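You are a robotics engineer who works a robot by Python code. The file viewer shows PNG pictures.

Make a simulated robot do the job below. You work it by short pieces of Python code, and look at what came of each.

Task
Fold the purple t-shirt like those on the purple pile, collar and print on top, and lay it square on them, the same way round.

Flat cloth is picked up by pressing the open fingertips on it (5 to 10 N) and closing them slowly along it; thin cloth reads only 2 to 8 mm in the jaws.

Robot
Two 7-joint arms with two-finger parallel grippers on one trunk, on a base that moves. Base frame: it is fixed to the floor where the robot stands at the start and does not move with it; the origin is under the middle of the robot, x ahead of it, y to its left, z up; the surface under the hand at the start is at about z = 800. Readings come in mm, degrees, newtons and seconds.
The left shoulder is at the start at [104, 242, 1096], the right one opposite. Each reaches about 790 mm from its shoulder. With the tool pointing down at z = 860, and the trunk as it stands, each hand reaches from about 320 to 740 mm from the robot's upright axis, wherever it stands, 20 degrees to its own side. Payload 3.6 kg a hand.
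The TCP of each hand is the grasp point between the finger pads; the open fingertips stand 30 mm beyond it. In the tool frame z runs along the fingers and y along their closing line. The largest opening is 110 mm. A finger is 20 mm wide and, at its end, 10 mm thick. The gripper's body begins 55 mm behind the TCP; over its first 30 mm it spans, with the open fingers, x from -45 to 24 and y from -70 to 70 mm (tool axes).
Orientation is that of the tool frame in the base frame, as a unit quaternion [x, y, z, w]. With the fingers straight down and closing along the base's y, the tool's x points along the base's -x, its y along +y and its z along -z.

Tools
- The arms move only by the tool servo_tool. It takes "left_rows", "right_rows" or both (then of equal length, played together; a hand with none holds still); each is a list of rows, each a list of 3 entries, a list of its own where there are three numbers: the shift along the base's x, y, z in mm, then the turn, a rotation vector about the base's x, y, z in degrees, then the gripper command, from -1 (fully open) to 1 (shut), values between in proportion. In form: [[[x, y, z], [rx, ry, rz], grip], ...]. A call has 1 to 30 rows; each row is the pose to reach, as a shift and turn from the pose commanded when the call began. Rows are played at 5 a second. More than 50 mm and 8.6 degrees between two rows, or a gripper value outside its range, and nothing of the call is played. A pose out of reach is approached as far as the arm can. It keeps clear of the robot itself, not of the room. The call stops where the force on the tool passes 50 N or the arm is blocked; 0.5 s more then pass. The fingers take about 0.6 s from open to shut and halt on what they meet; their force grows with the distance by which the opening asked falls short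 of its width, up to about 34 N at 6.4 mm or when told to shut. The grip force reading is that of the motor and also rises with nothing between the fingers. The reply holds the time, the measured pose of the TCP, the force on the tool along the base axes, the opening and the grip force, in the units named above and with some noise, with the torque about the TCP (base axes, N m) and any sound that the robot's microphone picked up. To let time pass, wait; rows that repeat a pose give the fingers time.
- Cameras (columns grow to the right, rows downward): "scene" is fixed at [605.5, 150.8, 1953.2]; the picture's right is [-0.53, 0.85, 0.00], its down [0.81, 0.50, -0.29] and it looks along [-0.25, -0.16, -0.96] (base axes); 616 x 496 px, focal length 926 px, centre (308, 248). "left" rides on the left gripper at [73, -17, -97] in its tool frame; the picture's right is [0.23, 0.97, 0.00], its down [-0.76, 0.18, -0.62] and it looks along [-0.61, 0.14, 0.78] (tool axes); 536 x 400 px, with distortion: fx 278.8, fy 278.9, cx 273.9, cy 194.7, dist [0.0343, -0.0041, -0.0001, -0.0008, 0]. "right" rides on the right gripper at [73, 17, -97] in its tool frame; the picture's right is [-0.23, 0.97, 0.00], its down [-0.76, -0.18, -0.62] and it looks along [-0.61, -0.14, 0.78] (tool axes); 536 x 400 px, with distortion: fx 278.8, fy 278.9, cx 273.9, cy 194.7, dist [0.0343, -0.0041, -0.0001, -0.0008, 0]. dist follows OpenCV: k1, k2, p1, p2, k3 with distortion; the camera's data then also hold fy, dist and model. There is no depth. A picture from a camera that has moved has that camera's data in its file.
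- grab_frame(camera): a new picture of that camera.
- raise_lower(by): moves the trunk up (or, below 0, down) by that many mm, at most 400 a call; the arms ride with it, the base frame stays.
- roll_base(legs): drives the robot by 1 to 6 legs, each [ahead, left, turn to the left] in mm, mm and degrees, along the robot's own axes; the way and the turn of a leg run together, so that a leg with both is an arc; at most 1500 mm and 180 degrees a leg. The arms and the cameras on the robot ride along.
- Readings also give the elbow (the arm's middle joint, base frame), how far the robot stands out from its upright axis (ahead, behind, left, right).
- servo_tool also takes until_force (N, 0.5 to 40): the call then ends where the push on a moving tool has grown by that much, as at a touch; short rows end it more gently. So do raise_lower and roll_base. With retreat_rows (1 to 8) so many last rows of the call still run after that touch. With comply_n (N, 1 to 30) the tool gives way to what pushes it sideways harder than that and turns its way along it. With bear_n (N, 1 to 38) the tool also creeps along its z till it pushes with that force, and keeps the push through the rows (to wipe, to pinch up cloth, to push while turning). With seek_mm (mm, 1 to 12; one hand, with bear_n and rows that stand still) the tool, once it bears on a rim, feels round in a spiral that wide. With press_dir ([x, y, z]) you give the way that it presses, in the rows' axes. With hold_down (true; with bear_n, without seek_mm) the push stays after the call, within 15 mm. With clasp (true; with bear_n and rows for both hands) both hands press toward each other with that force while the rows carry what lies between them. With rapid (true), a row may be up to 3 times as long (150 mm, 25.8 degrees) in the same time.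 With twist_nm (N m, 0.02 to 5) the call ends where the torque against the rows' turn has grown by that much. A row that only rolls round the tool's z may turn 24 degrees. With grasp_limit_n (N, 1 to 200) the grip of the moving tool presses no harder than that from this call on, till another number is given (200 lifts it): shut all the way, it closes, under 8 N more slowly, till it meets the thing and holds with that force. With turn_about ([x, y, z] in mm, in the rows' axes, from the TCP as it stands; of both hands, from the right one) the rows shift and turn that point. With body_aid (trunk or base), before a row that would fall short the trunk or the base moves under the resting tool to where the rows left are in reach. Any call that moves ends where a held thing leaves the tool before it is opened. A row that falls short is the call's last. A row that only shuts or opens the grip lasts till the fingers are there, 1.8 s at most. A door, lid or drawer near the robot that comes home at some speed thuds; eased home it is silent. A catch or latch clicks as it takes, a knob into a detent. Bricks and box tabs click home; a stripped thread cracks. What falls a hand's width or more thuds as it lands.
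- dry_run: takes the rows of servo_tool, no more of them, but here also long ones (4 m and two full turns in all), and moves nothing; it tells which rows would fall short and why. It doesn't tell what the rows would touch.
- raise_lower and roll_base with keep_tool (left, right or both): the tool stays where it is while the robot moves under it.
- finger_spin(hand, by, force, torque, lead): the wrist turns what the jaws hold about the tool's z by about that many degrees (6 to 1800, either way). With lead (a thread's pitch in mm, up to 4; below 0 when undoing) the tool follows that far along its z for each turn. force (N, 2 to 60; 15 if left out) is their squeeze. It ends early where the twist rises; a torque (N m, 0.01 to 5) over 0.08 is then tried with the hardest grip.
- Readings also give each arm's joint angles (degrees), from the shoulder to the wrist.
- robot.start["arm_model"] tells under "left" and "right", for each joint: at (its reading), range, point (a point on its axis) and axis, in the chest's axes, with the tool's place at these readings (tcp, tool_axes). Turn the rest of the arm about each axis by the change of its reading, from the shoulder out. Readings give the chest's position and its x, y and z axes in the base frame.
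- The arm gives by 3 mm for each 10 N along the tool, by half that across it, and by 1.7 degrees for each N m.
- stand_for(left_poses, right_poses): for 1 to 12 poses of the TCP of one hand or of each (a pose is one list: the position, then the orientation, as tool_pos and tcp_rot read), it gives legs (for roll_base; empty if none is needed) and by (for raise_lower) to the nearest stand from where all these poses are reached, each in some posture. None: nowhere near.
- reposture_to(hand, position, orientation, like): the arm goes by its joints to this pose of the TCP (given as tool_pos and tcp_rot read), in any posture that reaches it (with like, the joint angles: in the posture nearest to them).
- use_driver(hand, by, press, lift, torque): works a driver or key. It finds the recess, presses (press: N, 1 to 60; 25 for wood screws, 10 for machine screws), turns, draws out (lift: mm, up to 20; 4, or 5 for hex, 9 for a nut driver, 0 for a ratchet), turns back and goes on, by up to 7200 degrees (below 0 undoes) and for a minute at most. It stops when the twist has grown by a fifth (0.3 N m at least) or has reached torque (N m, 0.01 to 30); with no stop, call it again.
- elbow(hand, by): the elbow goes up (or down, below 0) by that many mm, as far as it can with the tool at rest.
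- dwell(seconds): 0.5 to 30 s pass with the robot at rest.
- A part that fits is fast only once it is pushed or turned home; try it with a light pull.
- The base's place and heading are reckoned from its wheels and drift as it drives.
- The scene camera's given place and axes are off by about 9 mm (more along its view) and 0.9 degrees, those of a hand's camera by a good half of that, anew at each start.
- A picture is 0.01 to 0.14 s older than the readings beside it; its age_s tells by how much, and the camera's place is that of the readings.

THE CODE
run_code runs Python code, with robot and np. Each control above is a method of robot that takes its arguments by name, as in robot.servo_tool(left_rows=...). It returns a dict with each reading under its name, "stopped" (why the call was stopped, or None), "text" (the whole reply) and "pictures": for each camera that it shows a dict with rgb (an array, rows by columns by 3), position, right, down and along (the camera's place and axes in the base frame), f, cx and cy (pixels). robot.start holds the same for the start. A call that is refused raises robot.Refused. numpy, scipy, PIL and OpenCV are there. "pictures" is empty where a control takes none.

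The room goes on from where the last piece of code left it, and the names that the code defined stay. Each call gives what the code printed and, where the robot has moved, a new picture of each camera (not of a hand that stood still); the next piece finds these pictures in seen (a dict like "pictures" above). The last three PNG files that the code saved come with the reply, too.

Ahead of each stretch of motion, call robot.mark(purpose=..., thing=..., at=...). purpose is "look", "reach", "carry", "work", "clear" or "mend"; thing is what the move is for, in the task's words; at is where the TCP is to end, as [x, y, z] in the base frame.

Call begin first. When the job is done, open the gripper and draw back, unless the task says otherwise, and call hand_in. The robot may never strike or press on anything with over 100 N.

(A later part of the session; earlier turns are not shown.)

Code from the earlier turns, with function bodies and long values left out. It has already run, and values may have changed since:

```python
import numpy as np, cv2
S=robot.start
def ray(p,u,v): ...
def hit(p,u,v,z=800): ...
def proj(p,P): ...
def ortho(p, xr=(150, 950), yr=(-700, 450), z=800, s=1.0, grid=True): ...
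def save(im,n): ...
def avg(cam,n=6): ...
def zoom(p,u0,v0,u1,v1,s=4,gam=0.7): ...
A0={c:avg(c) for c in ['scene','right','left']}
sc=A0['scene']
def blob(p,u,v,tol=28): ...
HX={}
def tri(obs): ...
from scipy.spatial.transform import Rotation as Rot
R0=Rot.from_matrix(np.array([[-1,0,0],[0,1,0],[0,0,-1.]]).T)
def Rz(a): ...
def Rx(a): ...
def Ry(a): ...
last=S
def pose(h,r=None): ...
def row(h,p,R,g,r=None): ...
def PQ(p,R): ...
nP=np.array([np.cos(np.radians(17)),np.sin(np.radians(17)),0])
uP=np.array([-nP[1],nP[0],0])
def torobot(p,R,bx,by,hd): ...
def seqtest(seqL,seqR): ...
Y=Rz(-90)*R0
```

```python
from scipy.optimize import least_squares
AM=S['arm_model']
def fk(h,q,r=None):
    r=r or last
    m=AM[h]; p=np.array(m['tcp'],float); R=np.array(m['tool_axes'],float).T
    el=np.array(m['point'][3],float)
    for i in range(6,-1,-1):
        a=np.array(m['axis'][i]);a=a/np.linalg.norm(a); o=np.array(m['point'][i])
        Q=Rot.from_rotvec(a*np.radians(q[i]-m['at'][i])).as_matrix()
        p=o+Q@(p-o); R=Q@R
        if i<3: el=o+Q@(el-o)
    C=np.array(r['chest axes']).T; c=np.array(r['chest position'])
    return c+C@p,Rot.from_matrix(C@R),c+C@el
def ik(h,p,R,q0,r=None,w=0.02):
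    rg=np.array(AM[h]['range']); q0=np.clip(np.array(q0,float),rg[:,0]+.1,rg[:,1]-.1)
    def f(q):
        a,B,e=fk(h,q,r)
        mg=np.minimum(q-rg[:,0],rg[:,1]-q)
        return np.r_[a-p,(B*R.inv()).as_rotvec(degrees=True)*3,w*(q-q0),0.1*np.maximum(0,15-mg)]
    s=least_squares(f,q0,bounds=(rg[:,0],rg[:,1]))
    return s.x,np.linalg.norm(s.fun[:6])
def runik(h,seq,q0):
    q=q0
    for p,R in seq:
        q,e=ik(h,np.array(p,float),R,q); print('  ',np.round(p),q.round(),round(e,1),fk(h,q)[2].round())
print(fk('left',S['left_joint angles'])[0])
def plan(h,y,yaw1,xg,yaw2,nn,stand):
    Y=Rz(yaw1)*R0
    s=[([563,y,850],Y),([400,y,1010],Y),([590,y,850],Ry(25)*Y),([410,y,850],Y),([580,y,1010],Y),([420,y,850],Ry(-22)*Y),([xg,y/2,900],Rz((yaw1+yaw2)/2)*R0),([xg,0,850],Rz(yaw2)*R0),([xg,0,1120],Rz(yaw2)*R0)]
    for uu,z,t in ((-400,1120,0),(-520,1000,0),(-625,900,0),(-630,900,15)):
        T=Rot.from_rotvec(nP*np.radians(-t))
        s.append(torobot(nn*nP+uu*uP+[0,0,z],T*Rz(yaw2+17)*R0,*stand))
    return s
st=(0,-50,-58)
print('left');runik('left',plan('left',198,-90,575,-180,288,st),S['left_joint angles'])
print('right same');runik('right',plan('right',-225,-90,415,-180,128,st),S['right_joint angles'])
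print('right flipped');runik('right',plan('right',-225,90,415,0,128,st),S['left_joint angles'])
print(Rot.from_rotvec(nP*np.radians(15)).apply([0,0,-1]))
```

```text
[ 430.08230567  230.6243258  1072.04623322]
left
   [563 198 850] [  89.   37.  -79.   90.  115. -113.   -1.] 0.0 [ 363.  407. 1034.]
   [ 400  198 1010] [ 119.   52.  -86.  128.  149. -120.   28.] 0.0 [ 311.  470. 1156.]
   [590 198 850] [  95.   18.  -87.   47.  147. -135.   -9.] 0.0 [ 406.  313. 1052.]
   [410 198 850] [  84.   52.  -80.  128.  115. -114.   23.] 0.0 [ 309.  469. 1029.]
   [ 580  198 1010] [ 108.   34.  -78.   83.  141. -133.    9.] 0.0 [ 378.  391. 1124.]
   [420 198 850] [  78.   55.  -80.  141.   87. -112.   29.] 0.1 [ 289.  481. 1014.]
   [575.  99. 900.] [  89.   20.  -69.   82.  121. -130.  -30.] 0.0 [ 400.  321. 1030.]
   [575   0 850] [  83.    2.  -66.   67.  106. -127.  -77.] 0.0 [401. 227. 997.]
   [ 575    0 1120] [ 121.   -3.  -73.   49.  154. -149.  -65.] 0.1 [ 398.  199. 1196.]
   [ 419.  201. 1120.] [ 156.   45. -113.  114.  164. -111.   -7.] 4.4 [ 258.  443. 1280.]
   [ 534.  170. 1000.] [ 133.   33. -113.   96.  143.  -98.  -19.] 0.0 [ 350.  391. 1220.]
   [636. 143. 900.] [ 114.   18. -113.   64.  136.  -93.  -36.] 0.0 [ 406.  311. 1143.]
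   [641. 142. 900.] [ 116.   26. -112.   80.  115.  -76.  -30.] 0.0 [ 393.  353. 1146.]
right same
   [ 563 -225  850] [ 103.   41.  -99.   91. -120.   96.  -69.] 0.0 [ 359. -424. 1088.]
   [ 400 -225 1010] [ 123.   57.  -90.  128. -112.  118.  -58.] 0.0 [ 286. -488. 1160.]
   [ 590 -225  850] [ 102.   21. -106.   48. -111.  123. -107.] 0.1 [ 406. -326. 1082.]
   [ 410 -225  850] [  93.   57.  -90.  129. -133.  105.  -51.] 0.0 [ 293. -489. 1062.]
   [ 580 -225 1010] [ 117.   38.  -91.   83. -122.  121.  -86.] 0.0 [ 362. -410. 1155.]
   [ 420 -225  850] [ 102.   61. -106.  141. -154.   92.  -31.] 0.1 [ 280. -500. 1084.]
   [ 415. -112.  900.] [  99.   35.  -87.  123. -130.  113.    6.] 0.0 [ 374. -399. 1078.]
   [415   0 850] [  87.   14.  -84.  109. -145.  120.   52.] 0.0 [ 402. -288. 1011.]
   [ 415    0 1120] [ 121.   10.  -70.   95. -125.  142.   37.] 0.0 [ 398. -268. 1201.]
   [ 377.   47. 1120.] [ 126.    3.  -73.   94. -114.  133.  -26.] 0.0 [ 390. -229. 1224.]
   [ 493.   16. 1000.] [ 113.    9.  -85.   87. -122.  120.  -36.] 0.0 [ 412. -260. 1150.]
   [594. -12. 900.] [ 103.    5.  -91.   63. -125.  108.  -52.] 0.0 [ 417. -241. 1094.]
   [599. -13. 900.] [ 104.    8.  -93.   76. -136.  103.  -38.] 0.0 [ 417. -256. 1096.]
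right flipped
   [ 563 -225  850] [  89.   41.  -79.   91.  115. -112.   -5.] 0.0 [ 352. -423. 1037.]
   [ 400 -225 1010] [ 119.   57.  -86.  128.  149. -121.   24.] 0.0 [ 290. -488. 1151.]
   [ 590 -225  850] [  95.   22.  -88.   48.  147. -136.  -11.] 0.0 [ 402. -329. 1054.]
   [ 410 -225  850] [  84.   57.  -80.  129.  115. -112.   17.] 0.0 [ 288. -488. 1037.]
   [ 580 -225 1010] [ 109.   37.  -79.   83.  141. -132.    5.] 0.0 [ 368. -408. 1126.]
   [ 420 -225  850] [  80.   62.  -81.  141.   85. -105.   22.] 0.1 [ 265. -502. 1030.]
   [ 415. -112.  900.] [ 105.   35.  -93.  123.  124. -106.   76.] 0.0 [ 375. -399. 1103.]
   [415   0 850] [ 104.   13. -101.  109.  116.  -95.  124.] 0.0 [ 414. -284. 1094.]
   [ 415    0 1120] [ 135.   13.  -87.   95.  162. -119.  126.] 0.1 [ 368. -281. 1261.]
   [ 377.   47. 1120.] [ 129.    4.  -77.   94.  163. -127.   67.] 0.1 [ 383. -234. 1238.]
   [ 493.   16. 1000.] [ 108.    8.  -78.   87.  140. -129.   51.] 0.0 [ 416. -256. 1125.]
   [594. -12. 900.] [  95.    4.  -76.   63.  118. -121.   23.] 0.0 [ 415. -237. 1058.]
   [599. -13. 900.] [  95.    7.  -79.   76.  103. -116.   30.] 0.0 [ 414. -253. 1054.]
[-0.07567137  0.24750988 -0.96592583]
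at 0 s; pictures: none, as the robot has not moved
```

```python
from scipy.spatial.transform import Slerp
def G(w): return float(np.clip(1-w/55.,-1,1))
grip={'left':-1.0,'right':-1.0}
def show(r):
    for h in ('left','right'):
        p,R=pose(h,r)
        print(h,p.round(1),'z-axis',R.apply([0,0,1]).round(3),'x-axis',R.apply([1,0,0]).round(2),'F',r[h+'_contact_force'],'w',r[h+'_gripper_width'],'ff',r[h+'_finger_force'],'q',np.round(r[h+'_joint angles']))
    print('stopped',r['stopped'],'t',r['time_s'],'chest',r['chest position'])
def mkrows(h,traj,base=None):
    p0,Q=base or pose(h)
    return [[list(map(float,np.array(p)-p0)),list(map(float,(R*Q.inv()).as_rotvec(degrees=True))),float(g)] for p,R,g in traj]
def line(a,b,n,ease=False):
    (p0,Q0,g0),(p1,Q1,g1)=a,b
    sl=Slerp([0,1],Rot.concatenate([Q0,Q1])); out=[]
    for i in range(1,n+1):
        t=i/n
        if ease: t=0.6*t+0.4*(t*t*(3-2*t))
        out.append((np.array(p0,float)*(1-t)+np.array(p1,float)*t,sl(min(t,1.0)),g0*(1-t)+g1*t))
    return out
def cur(h): return (*pose(h),grip[h])
def play(L=None,R=None,dry=False,baseL=None,baseR=None,**kw):
    global last
    a={}
    if L: a['left_rows']=mkrows('left',L,baseL)
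    if R: a['right_rows']=mkrows('right',R,baseR)
    if dry: 
        t=robot.dry_run(**a)['text']; print(t); return t
    r=robot.servo_tool(**a,**kw); last=r
    if L: grip['left']=L[-1][2]
    if R: grip['right']=R[-1][2]
    show(r); return r
Y=Rz(-90)*R0
L=line(cur('left'),([563,198,895],Y,G(50)),14,True)
R=line(cur('right'),([563,-222,895],Y,G(50)),14,True)
if 'every' in play(L,R,dry=True):
    robot.mark(purpose='reach',thing='purple t-shirt, far fold line at shoulder and hem',at=[563,198,847])
    r=play(L,R)
```

```text
every row is in reach
left [562.2 198.2 895.3] z-axis [-0.003 -0.    -1.   ] x-axis [-0.  1.  0.] F [0.1, 0.1, 0.0] w 49.9 ff 0.0 q [  83.   34.  -62.   92.  123. -134.   11.]
right [ 562.8 -222.2  894.5] z-axis [ 0.     0.003 -1.   ] x-axis [0. 1. 0.] F [0.4, -0.1, 0.3] w 49.9 ff 0.0 q [ 110.   41. -101.   92. -116.   99.  -70.]
stopped None t 4.0 chest [85.3, 0.1, 1100.8]
at 4 s; pictures: scene, right, left
```

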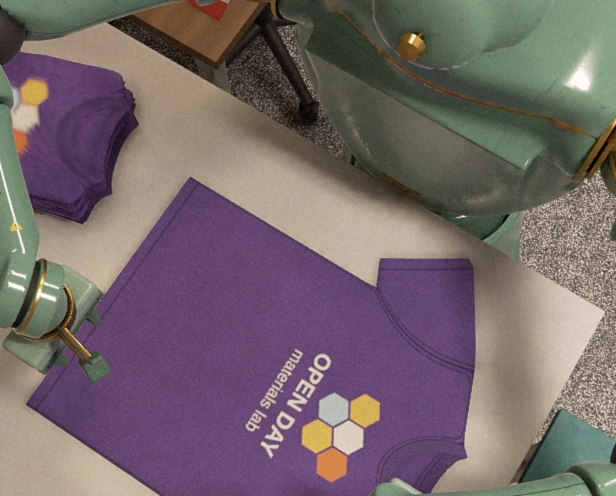

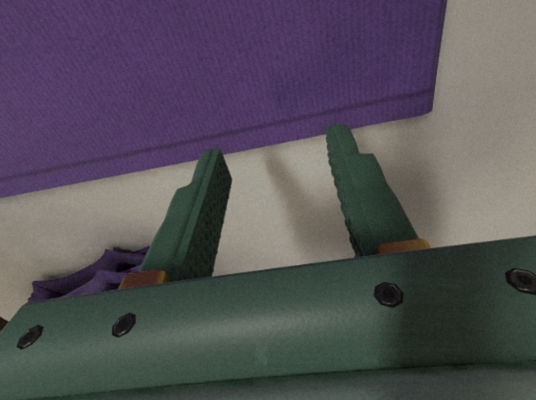

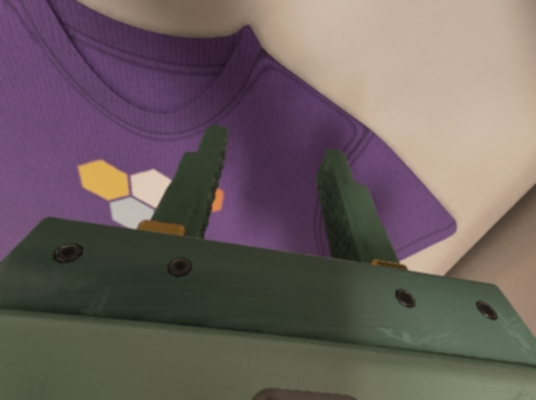

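```python
A1={c:avg(c,4) for c in ['scene','right','left']}
print('hemcorner tri',tri([(A0['right'],245.5,213),(A1['right'],432.5,111.5)]).round(1))
print('neck tri',tri([(A0['left'],269.5,134.5),(A1['left'],249,25)]).round(1))
print('yellow tri',tri([(A0['left'],*HX['left'][0][0]),(A1['left'],*blob(A1['left'],104,179)[0])]).round(1))
def br(im,g=0.7): return (255*(im/255.)**g).astype('u1')
save(br(ortho(A1['left'],(380,780),(20,320),z=815,s=2)),'o_left.png')
save(br(ortho(A1['right'],(380,780),(-400,-120),z=815,s=2)),'o_right.png')
save(br(ortho(A1['scene'],(100,780),(-620,340),z=815,s=1.3)),'o_scene.png')
```

```text
hemcorner tri [ 673.5 -251.8  790. ]
neck tri [534.5 245.7 801.6]
yellow tri [438.6 110.2 804.6]
at 4 s; pictures: o_left.png, o_right.png, o_scene.png
```

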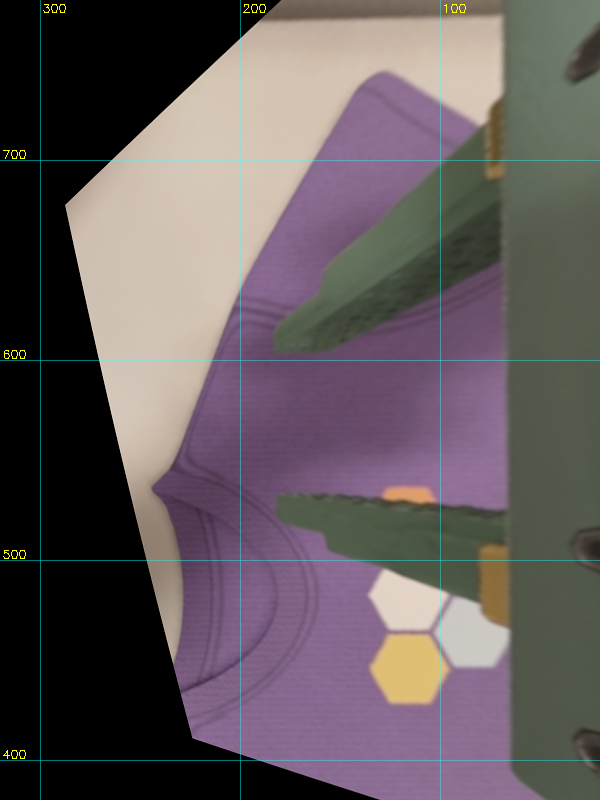

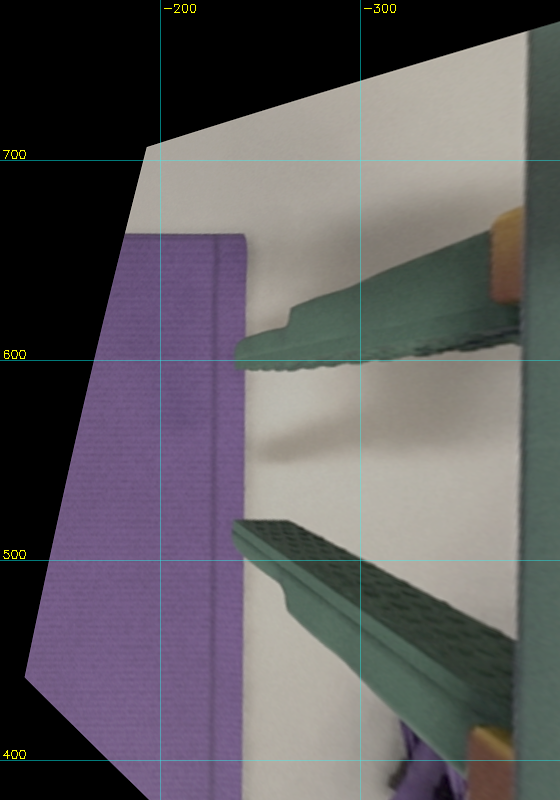

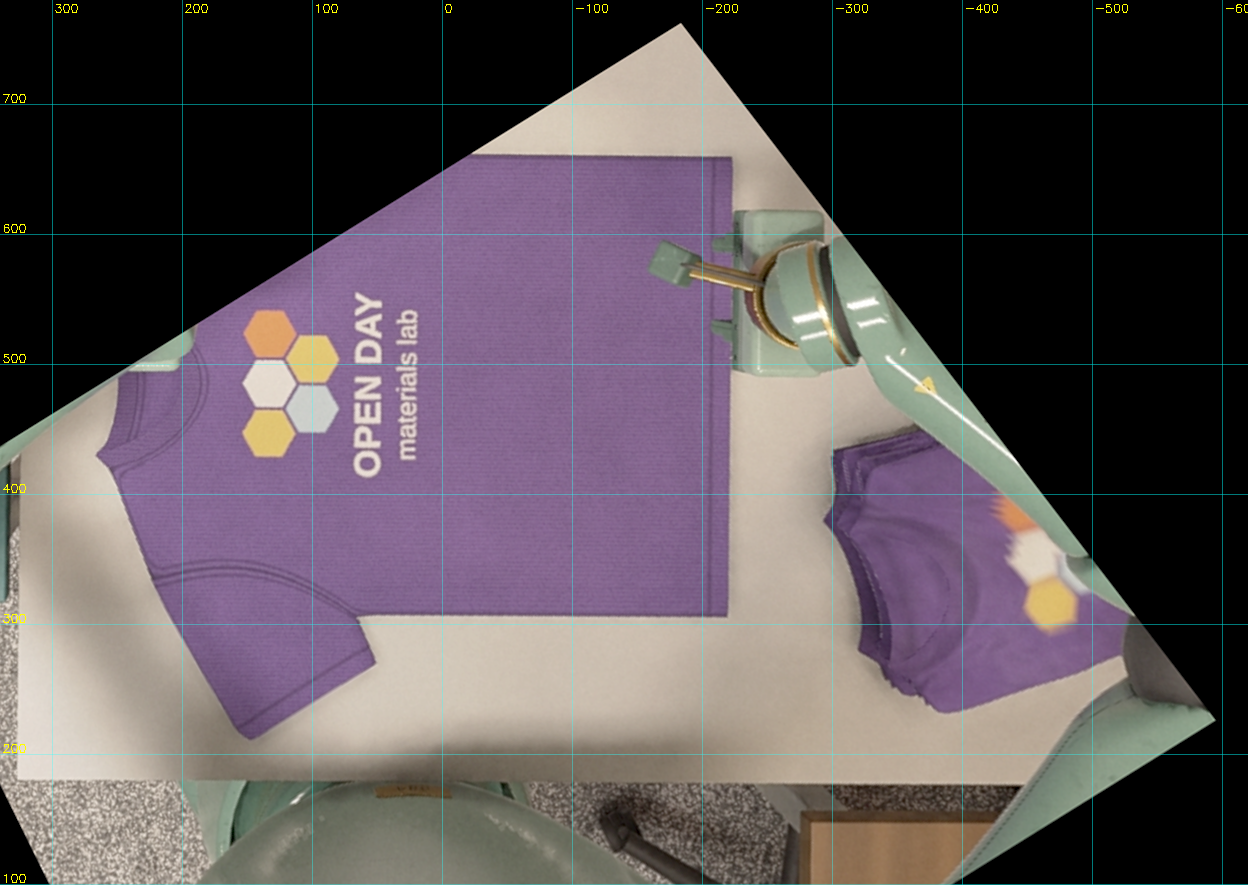

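```python
def tipsproj(p,h,r,w):
    t,R=pose(h,r); pts=[]
    for sy in (-1,1):
        for x in (10,-10):
            pts.append(t+R.apply([x,sy*w/2,30]))
    return proj(p,pts)[0]
def annot(p,box,s,pts,g=0.55):
    im=zoom(p,*box,s,g)
    for u,v in pts: cv2.circle(im,(int((u-box[0]+.5)*s),int((v-box[1]+.5)*s)),3,(255,0,0),-1)
    for u in range(int(np.ceil(box[0]/20)*20),box[2],20): cv2.putText(im,str(u),(int((u-box[0]+.5)*s)-10,12),0,.4,(255,255,0),1); cv2.line(im,(int((u-box[0]+.5)*s),14),(int((u-box[0]+.5)*s),22),(255,255,0))
    for v in range(int(np.ceil(box[1]/20)*20),box[3],20): cv2.putText(im,str(v),(10,int((v-box[1]+.5)*s)+4),0,.4,(255,255,0),1); cv2.line(im,(0,int((v-box[1]+.5)*s)),(8,int((v-box[1]+.5)*s)),(255,255,0))
    return im
r1=last
a=tipsproj(A1['right'],'right',r1,50); b=tipsproj(A1['left'],'left',r1,50); print(a.round(1),b.round(1))
save(annot(A1['right'],(180,100,380,220),6,a),'z1.png')
save(annot(A1['left'],(180,100,380,220),6,b),'z2.png')
t,R_=pose('right'); pts=[t+R_.apply([10,s*30,30]) for s in (-1,1)]+[A1['right']['position']]
print(proj(A1['scene'],pts)[0])
save(annot(A1['scene'],(0,270,140,420),7,proj(A1['scene'],pts)[0]),'z3.png')
```

```text
[[220.7 147.9]
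 [233.  178.9]
 [317.9 127.3]
 [322.7 161.6]] [[229.6 126.2]
 [224.7 160.5]
 [326.6 147. ]
 [314.2 178.1]]
[[ 84.07552735 313.26444387]
 [ 54.36312248 355.12160225]
 [ 77.65196211 353.99277862]]
at 4 s; pictures: z1.png, z2.png, z3.png
```

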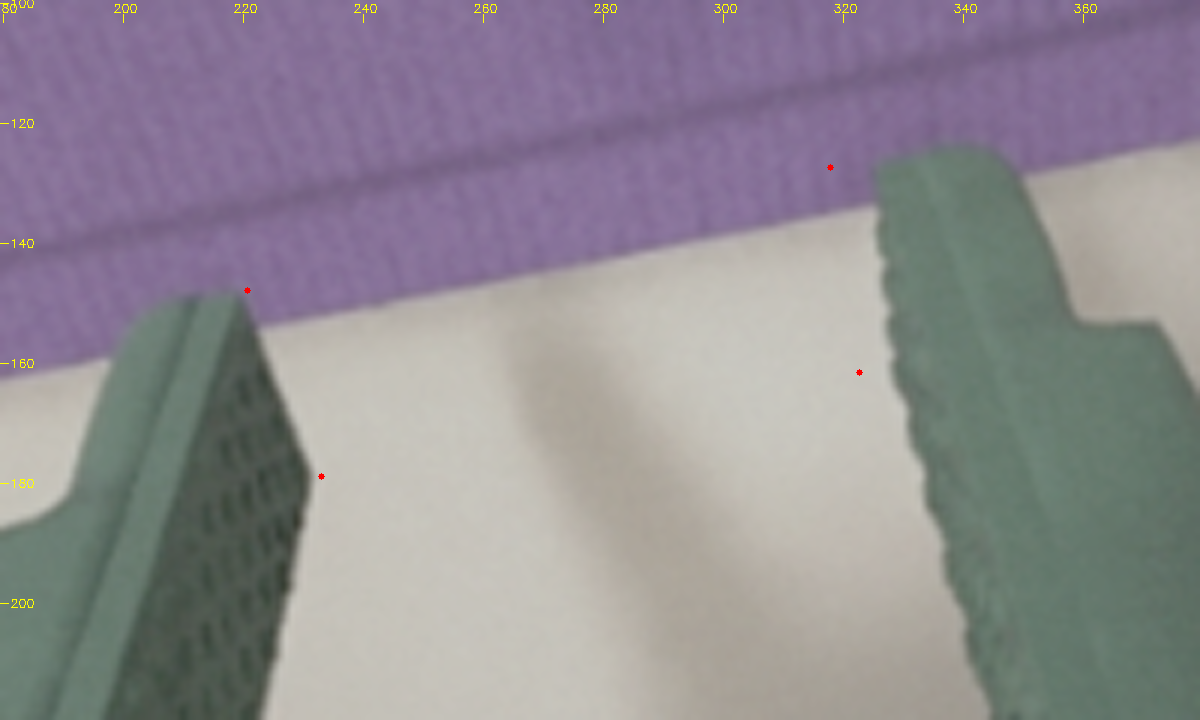

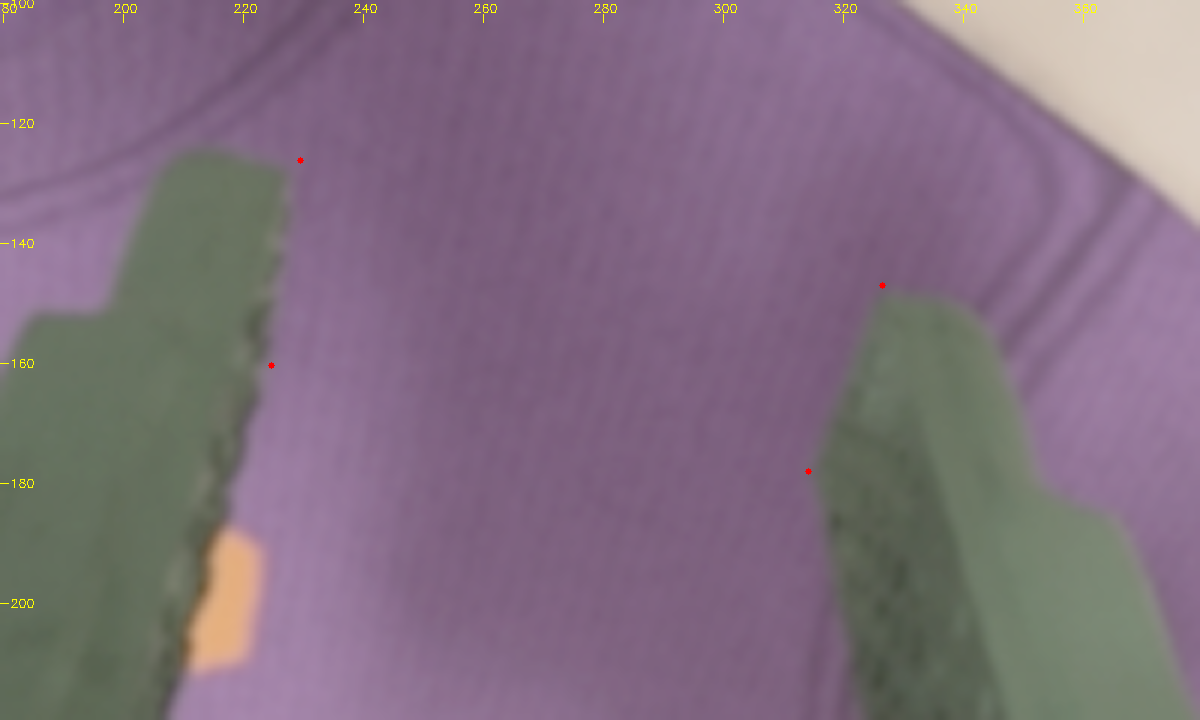

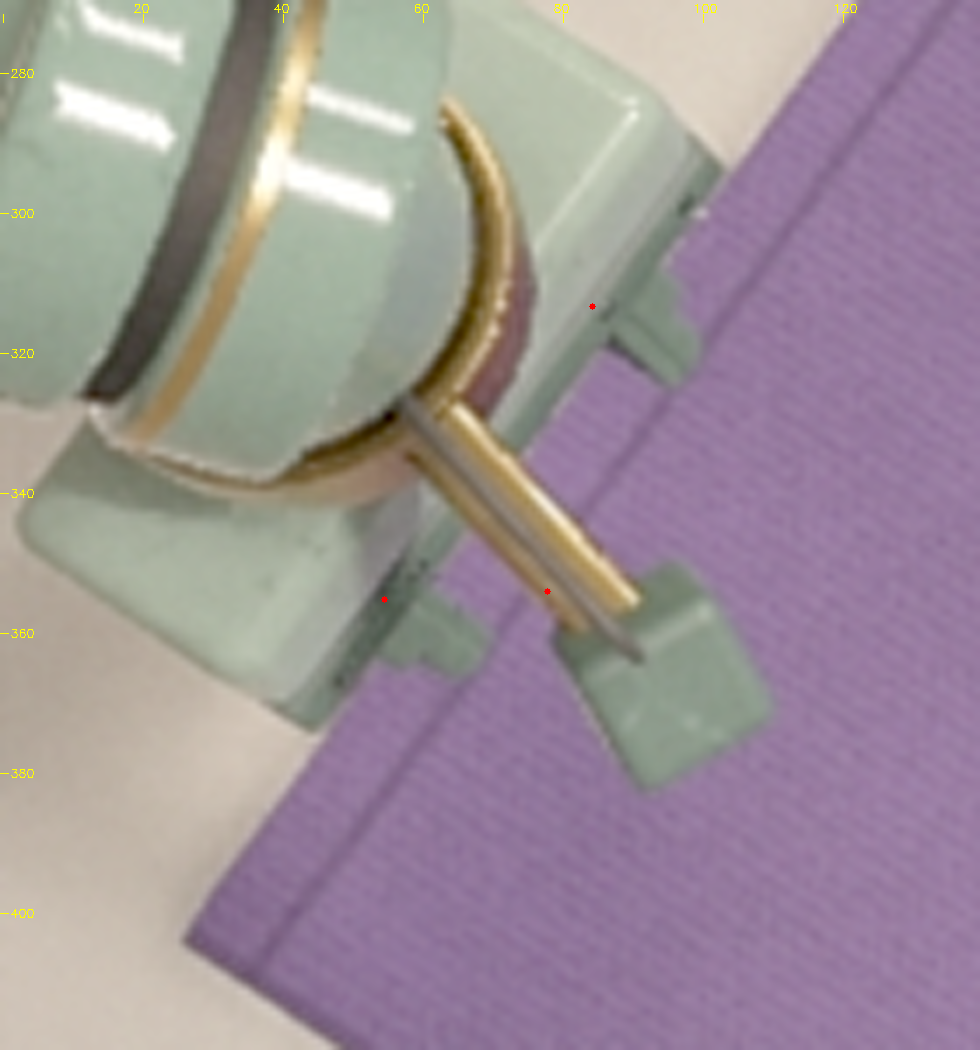

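```python
def corr(p,e,kind):
    # e: 3 shift (camera axes), 3 rot deg (camera axes)
    q=dict(p); M=np.array([p['right'],p['down'],p['along']],float).T
    U,_,Vt=np.linalg.svd(M); M=U@Vt
    q['position']=np.array(p['position'])+M@e[:3]
    M2=M@Rot.from_rotvec(np.radians(e[3:6])).as_matrix()
    q['right'],q['down'],q['along']=M2.T; return q
obs=[]  # (pic key, cam, name, u, v)
PICS={'s':('scene',A1['scene']),'r0':('right',A0['right']),'l0':('left',A0['left']),'r1':('right',A1['right']),'l1':('left',A1['left'])}
for i in range(5):
    obs+= [('s',f'h{i}',*HX['scene'][i][0]),('r0',f'h{i}',*HX['right'][i][0]),('l0',f'h{i}',*HX['left'][i][0])]
obs+=[('l1','h0',*blob(A1['left'],104,179)[0])]
obs+=[('s','hemF',25.8,404),('r0','hemF',245,213),('r1','hemF',433,111.5),('s','hemN',190.5,177.5)]
obs+=[('s','neckN',467,457),('l0','neckN',290.3,46.5),('l0','neckF',269.5,134.3),('l1','neckF',249,25)]
obs+=[('l0','slF',179.5,228),('l1','slF',457.5,227)]
known=[('s',pose('right',r1)[0]+pose('right',r1)[1].apply([10,-30,30]),97.5,322.5),('s',pose('right',r1)[0]+pose('right',r1)[1].apply([10,30,30]),67,364)]
def tp(h,v): return pose(h,r1)[0]+pose(h,r1)[1].apply(v)
tips=[('r1',tp('right',[10,-25,30]),219.3,148),('r1',tp('right',[-10,-25,30]),231.5,178.5),('r1',tp('right',[10,25,30]),325,126),
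('l1',tp('left',[10,-25,30]),227.5,127.5),('l1',tp('left',[10,25,30]),326.5,148.3),('l1',tp('left',[-10,25,30]),315,178)]
names=sorted({o[1] for o in obs})
def BA(zfix=None):
    x0=np.r_[np.zeros(18+12),805,np.ravel([hit(PICS[[o for o in obs if o[1]==n][0][0]][1],*[o for o in obs if o[1]==n][0][2:],805)[:2] for n in names])]
    def cams(x):
        E={'scene':x[0:6],'right':x[6:12],'left':x[12:18]}
        return {k:corr(p,E[c],c) for k,(c,p) in PICS.items()}
    def f(x):
        C=cams(x); res=[]; sh={'s':np.zeros(3),'r0':x[18:21],'l0':x[21:24],'r1':x[24:27],'l1':x[27:30]}
        for k,n,u,v in obs:
            i=names.index(n); Pn=np.r_[x[31+2*i:33+2*i],x[30]]-sh[k]
            res+=list((proj(C[k],Pn)[0][0]-[u,v])/0.8)
        for k,Pn,u,v in known: res+=list((proj(C[k],Pn+sh['r1'])[0][0]-[u,v])/1.0)
        for k,Pn,u,v in tips: res+=list((proj(C[k],Pn)[0][0]-[u,v])/2.0)
        res+=list(x[0:6]/[5,5,9,.55,.55,.55])+list(x[6:12]/[3,3,5,.35,.35,.35])+list(x[12:18]/[3,3,5,.35,.35,.35])+list(x[18:30]/2.2)
        if zfix: res.append((x[30]-zfix)/1.5)
        return np.array(res)
    s=least_squares(f,x0); x=s.x
    print('cost',s.cost,'z',x[30].round(1)); print(x[:18].reshape(3,6).round(2)); print(x[18:30].reshape(4,3).round(1))
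    print({n:x[31+2*i:33+2*i].round(1) for i,n in enumerate(names)})
    return x
xb=BA()
```

```text
cost 12.5998924787634 z 807.6
[[-1.32 -2.51  0.14  0.66 -0.7  -0.39]
 [-0.83 -2.01  9.8  -0.23 -0.18 -0.38]
 [ 0.12 -0.87 -0.63 -0.22 -0.07  0.22]]
[[ 1.6 -0.7  0.3]
 [ 3.  -1.   0.6]
 [-2.5 -0.4 -1.5]
 [-1.8  2.5  0.5]]
{'h0': array([438.9, 112.8]), 'h1': array([477.4, 112.7]), 'h2': array([516.6, 113.1]), 'h3': array([458.2,  79.6]), 'h4': array([497.2,  79.8]), 'hemF': array([ 657.4, -245.5]), 'hemN': array([ 299.9, -244. ]), 'neckF': array([534.5, 246.3]), 'neckN': array([420.8, 246.9]), 'slF': array([751.1, 130.1])}
at 4 s; pictures: none, as the robot has not moved
```

```python
E={'scene':xb[0:6],'right':xb[6:12],'left':xb[12:18]}
def C(p,c): return corr(p,E[c],c)
s0=C(A0['scene'],'scene'); s1=C(A1['scene'],'scene'); r0c=C(A0['right'],'right')
print('neck top',tri([(s0,105.3,180.5),(r0c,110,74)]).round(1))
print('shoulder top',tri([(s0,69,203),(r0c,119.5,118)]).round(1))
print('bottom neck',tri([(s0,111.3,193.5),(r0c,127.5,65)]).round(1),'bottom corner',tri([(s0,82.5,223.5),(r0c,143.7,106.5)]).round(1))
def orthoP(p,z,nr=(60,360),ur=(-700,-340),s=2.5,ang=17):
    n_=np.array([np.cos(np.radians(ang)),np.sin(np.radians(ang)),0]);u_=np.array([-n_[1],n_[0],0])
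    ns=np.arange(nr[1],nr[0],-1/s); us=np.arange(ur[1],ur[0],-1/s)
    N,U=np.meshgrid(ns,us,indexing='ij')
    Pn=N.reshape(-1,1)*n_+U.reshape(-1,1)*u_+[0,0,z]
    uv,d=proj(p,Pn); uv[d<=0]=-1
    im=br(cv2.remap(np.ascontiguousarray(p['rgb']),uv[:,0].reshape(N.shape).astype('f4'),uv[:,1].reshape(N.shape).astype('f4'),cv2.INTER_CUBIC),0.65)
    ov=im.copy()
    for x in range(int(np.ceil(nr[0]/50)*50),nr[1],50):
        r=int(round((nr[1]-x)*s)); cv2.line(ov,(0,r),(im.shape[1],r),(0,255,255),1); cv2.putText(im,str(x),(2,r-2),0,.45,(255,255,0),1)
    for y in range(int(np.ceil(ur[0]/50)*50),ur[1],50):
        c=int(round((ur[1]-y)*s)); cv2.line(ov,(c,0),(c,im.shape[0]),(0,255,255),1); cv2.putText(im,str(y),(c+2,12),0,.45,(255,255,0),1)
    return cv2.addWeighted(ov,.3,im,.7,0)
save(orthoP(s0,855),'z1.png');save(orthoP(s1,855),'z2.png');save(orthoP(r0c,855),'z3.png')
```

```text
neck top [ 373.5 -319.1  854.3]
shoulder top [ 423.3 -339.4  853.8]
bottom neck [ 374.9 -320.2  807.6] bottom corner [ 429.1 -328.1  806.1]
at 4 s; pictures: z1.png, z2.png, z3.png
```

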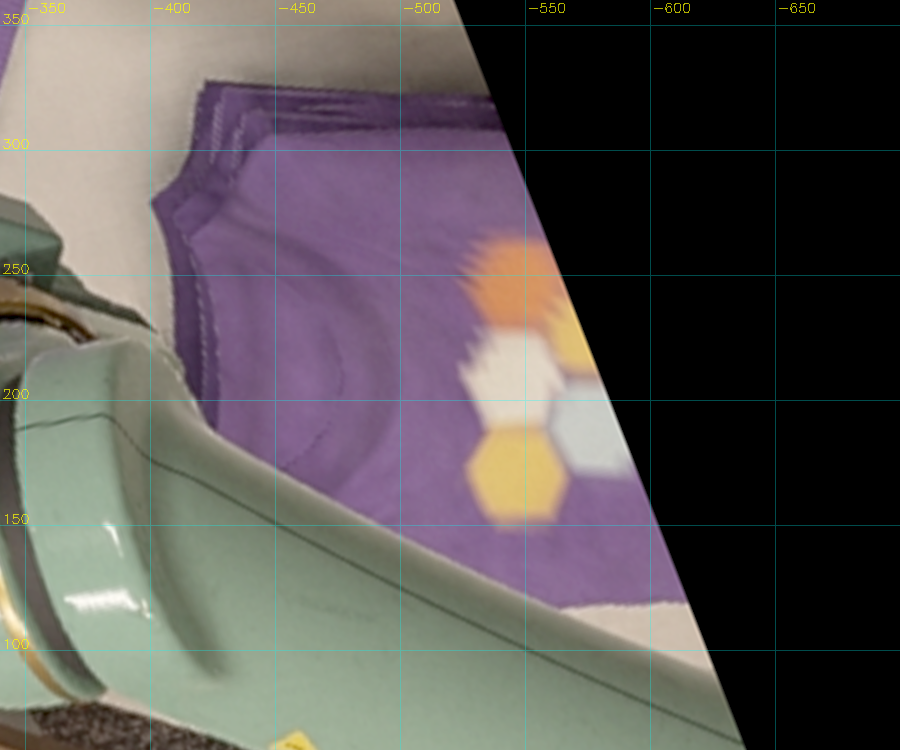

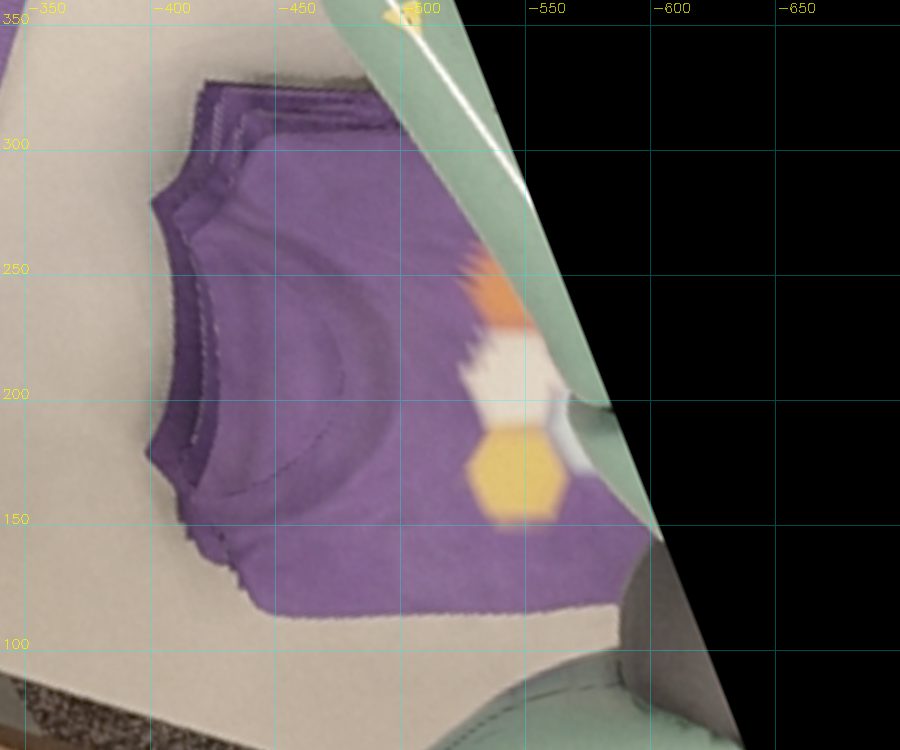

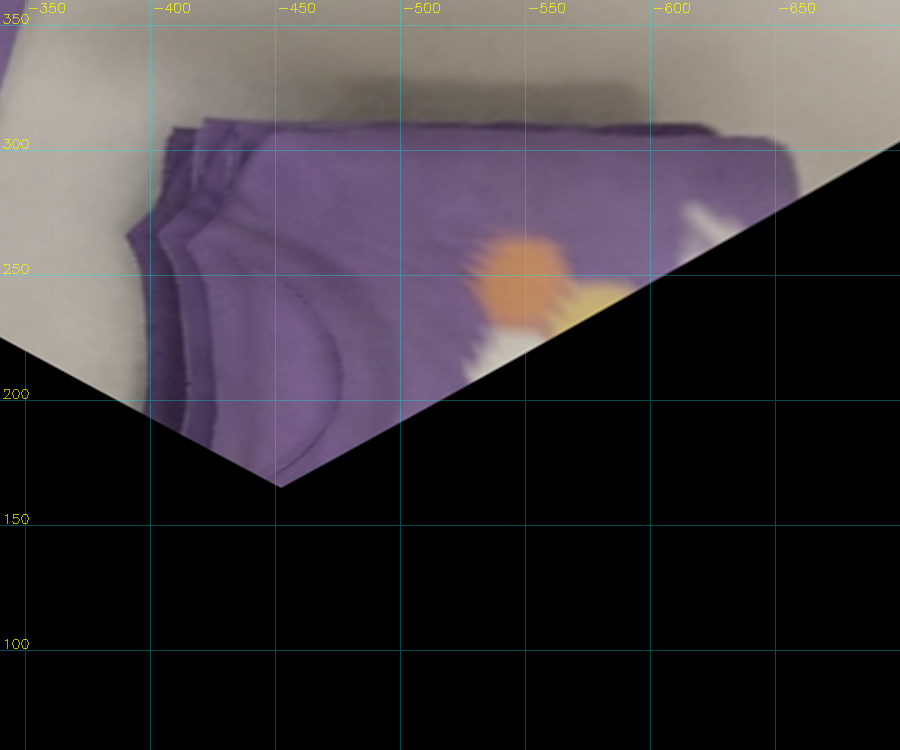

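```python
robot.mark(purpose='reach',thing='purple t-shirt, far fold line at shoulder and hem',at=[576,195,837])
L=line(cur('left'),([576,195,848],Y,G(50)),4,True)
R=line(cur('right'),([576,-229,848],Y,G(50)),4,True)
r=play(L,R)
r=play([cur('left')]*6,[cur('right')]*6,bear_n=7)
print(r['text'])
```

```text
left [576.2 194.8 848.2] z-axis [ 0.003  0.003 -1.   ] x-axis [0. 1. 0.] F [0.0, 0.0, 0.1] w 49.9 ff 0.1 q [  77.   31.  -60.   87.  112. -130.    3.]
right [ 575.9 -228.7  848.2] z-axis [ 0.     0.003 -1.   ] x-axis [0. 1. 0.] F [0.0, -0.1, -0.1] w 49.9 ff 0.0 q [ 105.   40. -102.   87. -117.   94.  -71.]
stopped None t 5.6 chest [85.3, 0.1, 1100.8]
left [575.7 194.9 833.6] z-axis [ 0.004  0.001 -1.   ] x-axis [0. 1. 0.] F [-1.0, 0.2, 3.2] w 49.9 ff 1.0 q [  75.   31.  -59.   86.  110. -128.    1.]
right [ 575.6 -228.7  835.8] z-axis [ 0.001  0.004 -1.   ] x-axis [-0.  1.  0.] F [0.3, 0.6, 5.3] w 49.9 ff 0.1 q [ 103.   39. -102.   87. -117.   92.  -70.]
stopped None t 7.3 chest [84.5, -0.1, 1101.0]
time_s: 7.3
left_tool_pos: [575.7, 194.9, 833.6]
left_tcp_rot: [0.708, 0.706, 0.002, 0.001]
left_contact_force: [-1.0, 0.2, 3.2]
left_mean force: [0.05, -0.02, 0.67]
left_moment: [-0.03, 0.03, 0.01]
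left_gripper_width: 49.9
left_finger_force: 1.0
left_joint angles: [75.0, 30.7, -59.2, 86.0, 109.6, -127.9, 1.1]
left_elbow: [358.0, 380.1, 976.1]
right_tool_pos: [575.6, -228.7, 835.8]
right_tcp_rot: [0.707, 0.707, 0.002, -0.001]
right_contact_force: [0.3, 0.6, 5.3]
right_mean force: [0.17, 0.11, 1.35]
right_moment: [0.03, 0.0, 0.0]
right_gripper_width: 49.9
right_finger_force: 0.1
right_joint angles: [103.0, 39.2, -102.1, 86.7, -117.3, 92.4, -70.0]
right_elbow: [363.9, -417.0, 1087.9]
left joints allow a turn about the tool's z of: [180.0, -180.0]
right joints allow a turn about the tool's z of: [260.0, -100.0]
trunk travel left (down, up): [-214.0, 549.0]
robot x, y, heading: [2.0, -0.0, 0.1]
stands out: [630.0, 280.0, 460.0, 490.0]
chest position: [84.5, -0.1, 1101.0]
chest axes: [[0.972, 0.0001, -0.2348], [-0.0001, 1.0, -0.0001], [0.2348, 0.0001, 0.972]]
at 7 s; pictures: scene, right, left
```

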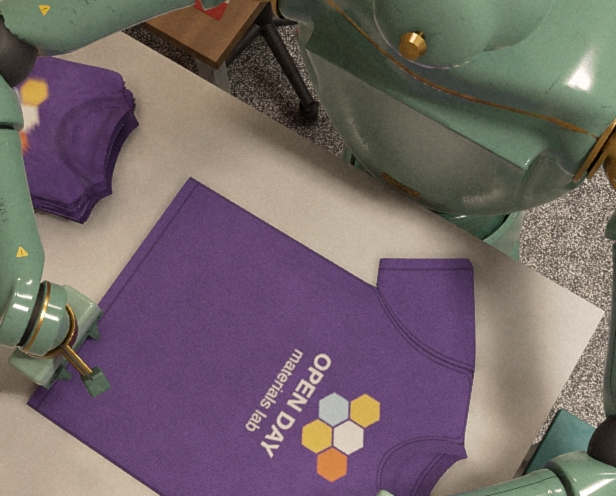

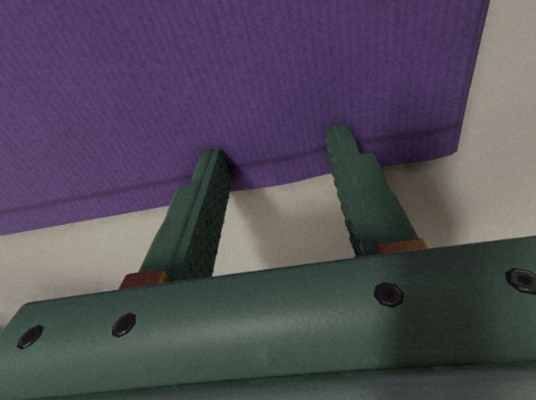

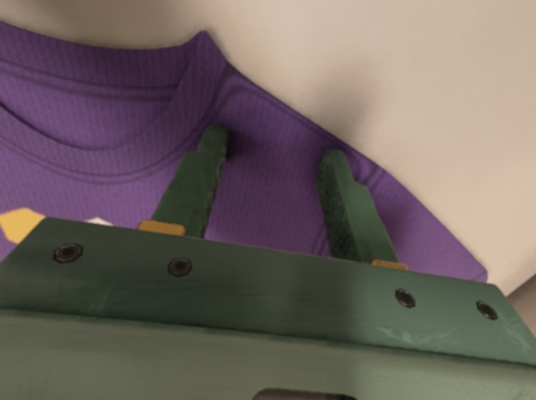

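```python
def pinch(w0,F=7,n=10,pre=3,hands=('left','right')):
    T={}
    for h in hands:
        p,R=pose(h)
        T[h]=[(p,R,G(w0))]*pre+[(p,R,G(w0*(1-i/n))) for i in range(1,n+1)]+[(p,R,1.0)]
    return play(T.get('left'),T.get('right'),bear_n=F)
robot.mark(purpose='work',thing='purple t-shirt: pinch the far fold line',at=[576,195,833])
r=pinch(50)
```

```text
left [575.2 194.6 833.4] z-axis [ 0.003 -0.006 -1.   ] x-axis [ 0.    1.   -0.01] F [0.2, -1.1, 7.1] w 5.1 ff 6.8 q [  75.   31.  -59.   86.  110. -127.    1.]
right [ 575.7 -228.1  835.7] z-axis [ 0.001 -0.004 -1.   ] x-axis [ 0.  1. -0.] F [0.8, 0.2, 6.9] w 3.5 ff 34.2 q [ 103.   39. -102.   86. -118.   93.  -70.]
stopped None t 17.1 chest [84.3, -0.3, 1101.0]
at 17 s; pictures: scene, right, left
```

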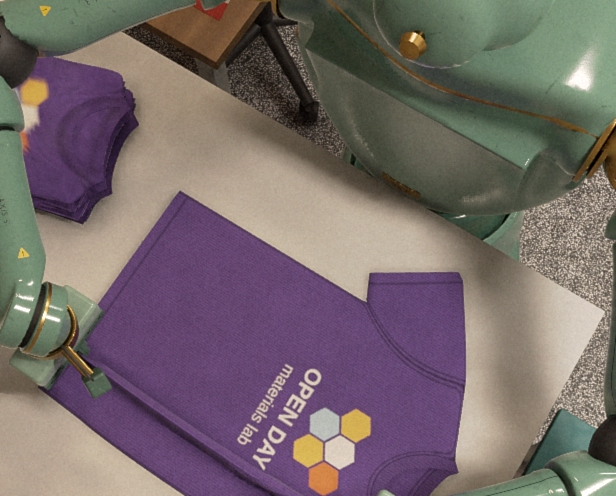

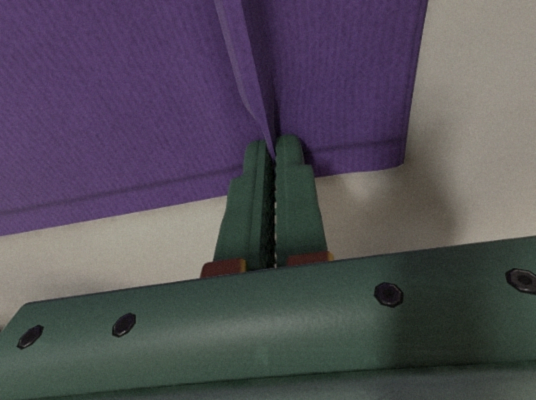

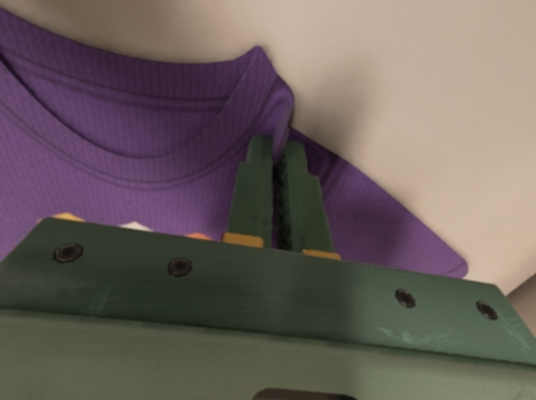

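```python
def lift_path(p0,R,dx,dz,dy,n):
    out=[]
    for i in range(1,n+1):
        t=i/n; t=0.6*t+0.4*(t*t*(3-2*t))
        out.append((p0+np.array([dx*t**1.25,dy*min(1,2*t),dz*t]),R,1.0))
    return out
pl,_=pose('left'); pr,_=pose('right')
L=lift_path(pl,Y,-130,172,2,14); R=lift_path(pr,Y,-130,172,-2,14)
if 'every' in play(L,R,dry=True):
    robot.mark(purpose='work',thing='purple t-shirt: lift the far fold line so the side hangs',at=list(map(float,L[-1][0])))
    r=play(L,R)
```

```text
every row is in reach
left [ 446.   196.8 1002.2] z-axis [-0.001  0.01  -1.   ] x-axis [0.   1.   0.01] F [-0.1, -0.4, -0.3] w 4.8 ff 6.3 q [ 105.   47.  -72.  118.  150. -135.   33.]
right [ 446.  -231.  1003.4] z-axis [-0.004  0.001 -1.   ] x-axis [-0.  1.  0.] F [0.1, 0.4, -0.5] w 3.2 ff 33.7 q [ 125.   54.  -97.  119. -112.  114.  -64.]
stopped None t 20.4 chest [85.0, -0.2, 1101.2]
at 20 s; pictures: scene, right, left
```

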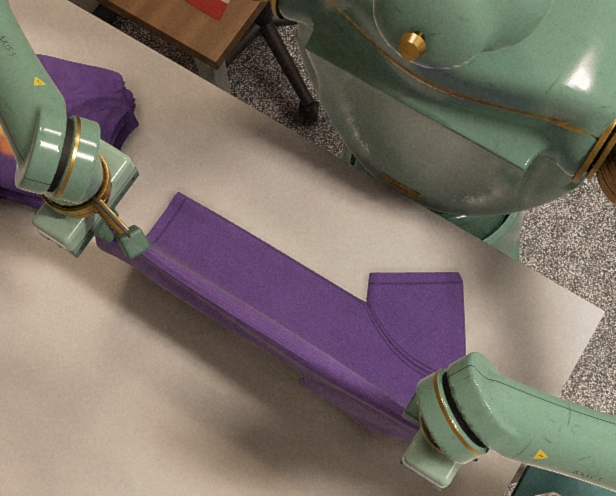

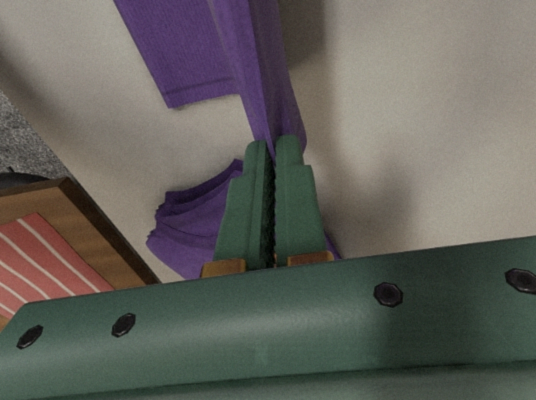

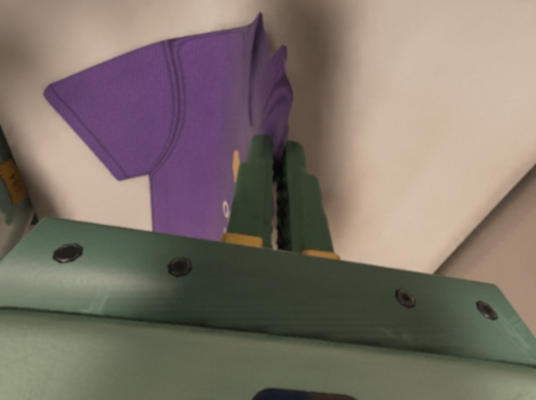

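```python
A2={c:avg(c,4) for c in ['scene','right','left']}
save(zoom(A2['scene'],230,310,480,480,4,0.55),'z1.png')
save(zoom(A2['left'],180,0,380,200,4,0.55),'z2.png')
save(zoom(A2['right'],140,0,380,200,4,0.55),'z3.png')
s2=C(A2['scene'],'scene')
print(proj(s2,[[448,130,820],[448,130,807],[448,35,870],[448,-245,915],[448,35,915],[448,0,995]])[0].round())
```

```text
[[373. 422.]
 [373. 424.]
 [307. 373.]
 [107. 241.]
 [306. 366.]
 [277. 335.]]
at 22 s; pictures: z1.png, z2.png, z3.png
```

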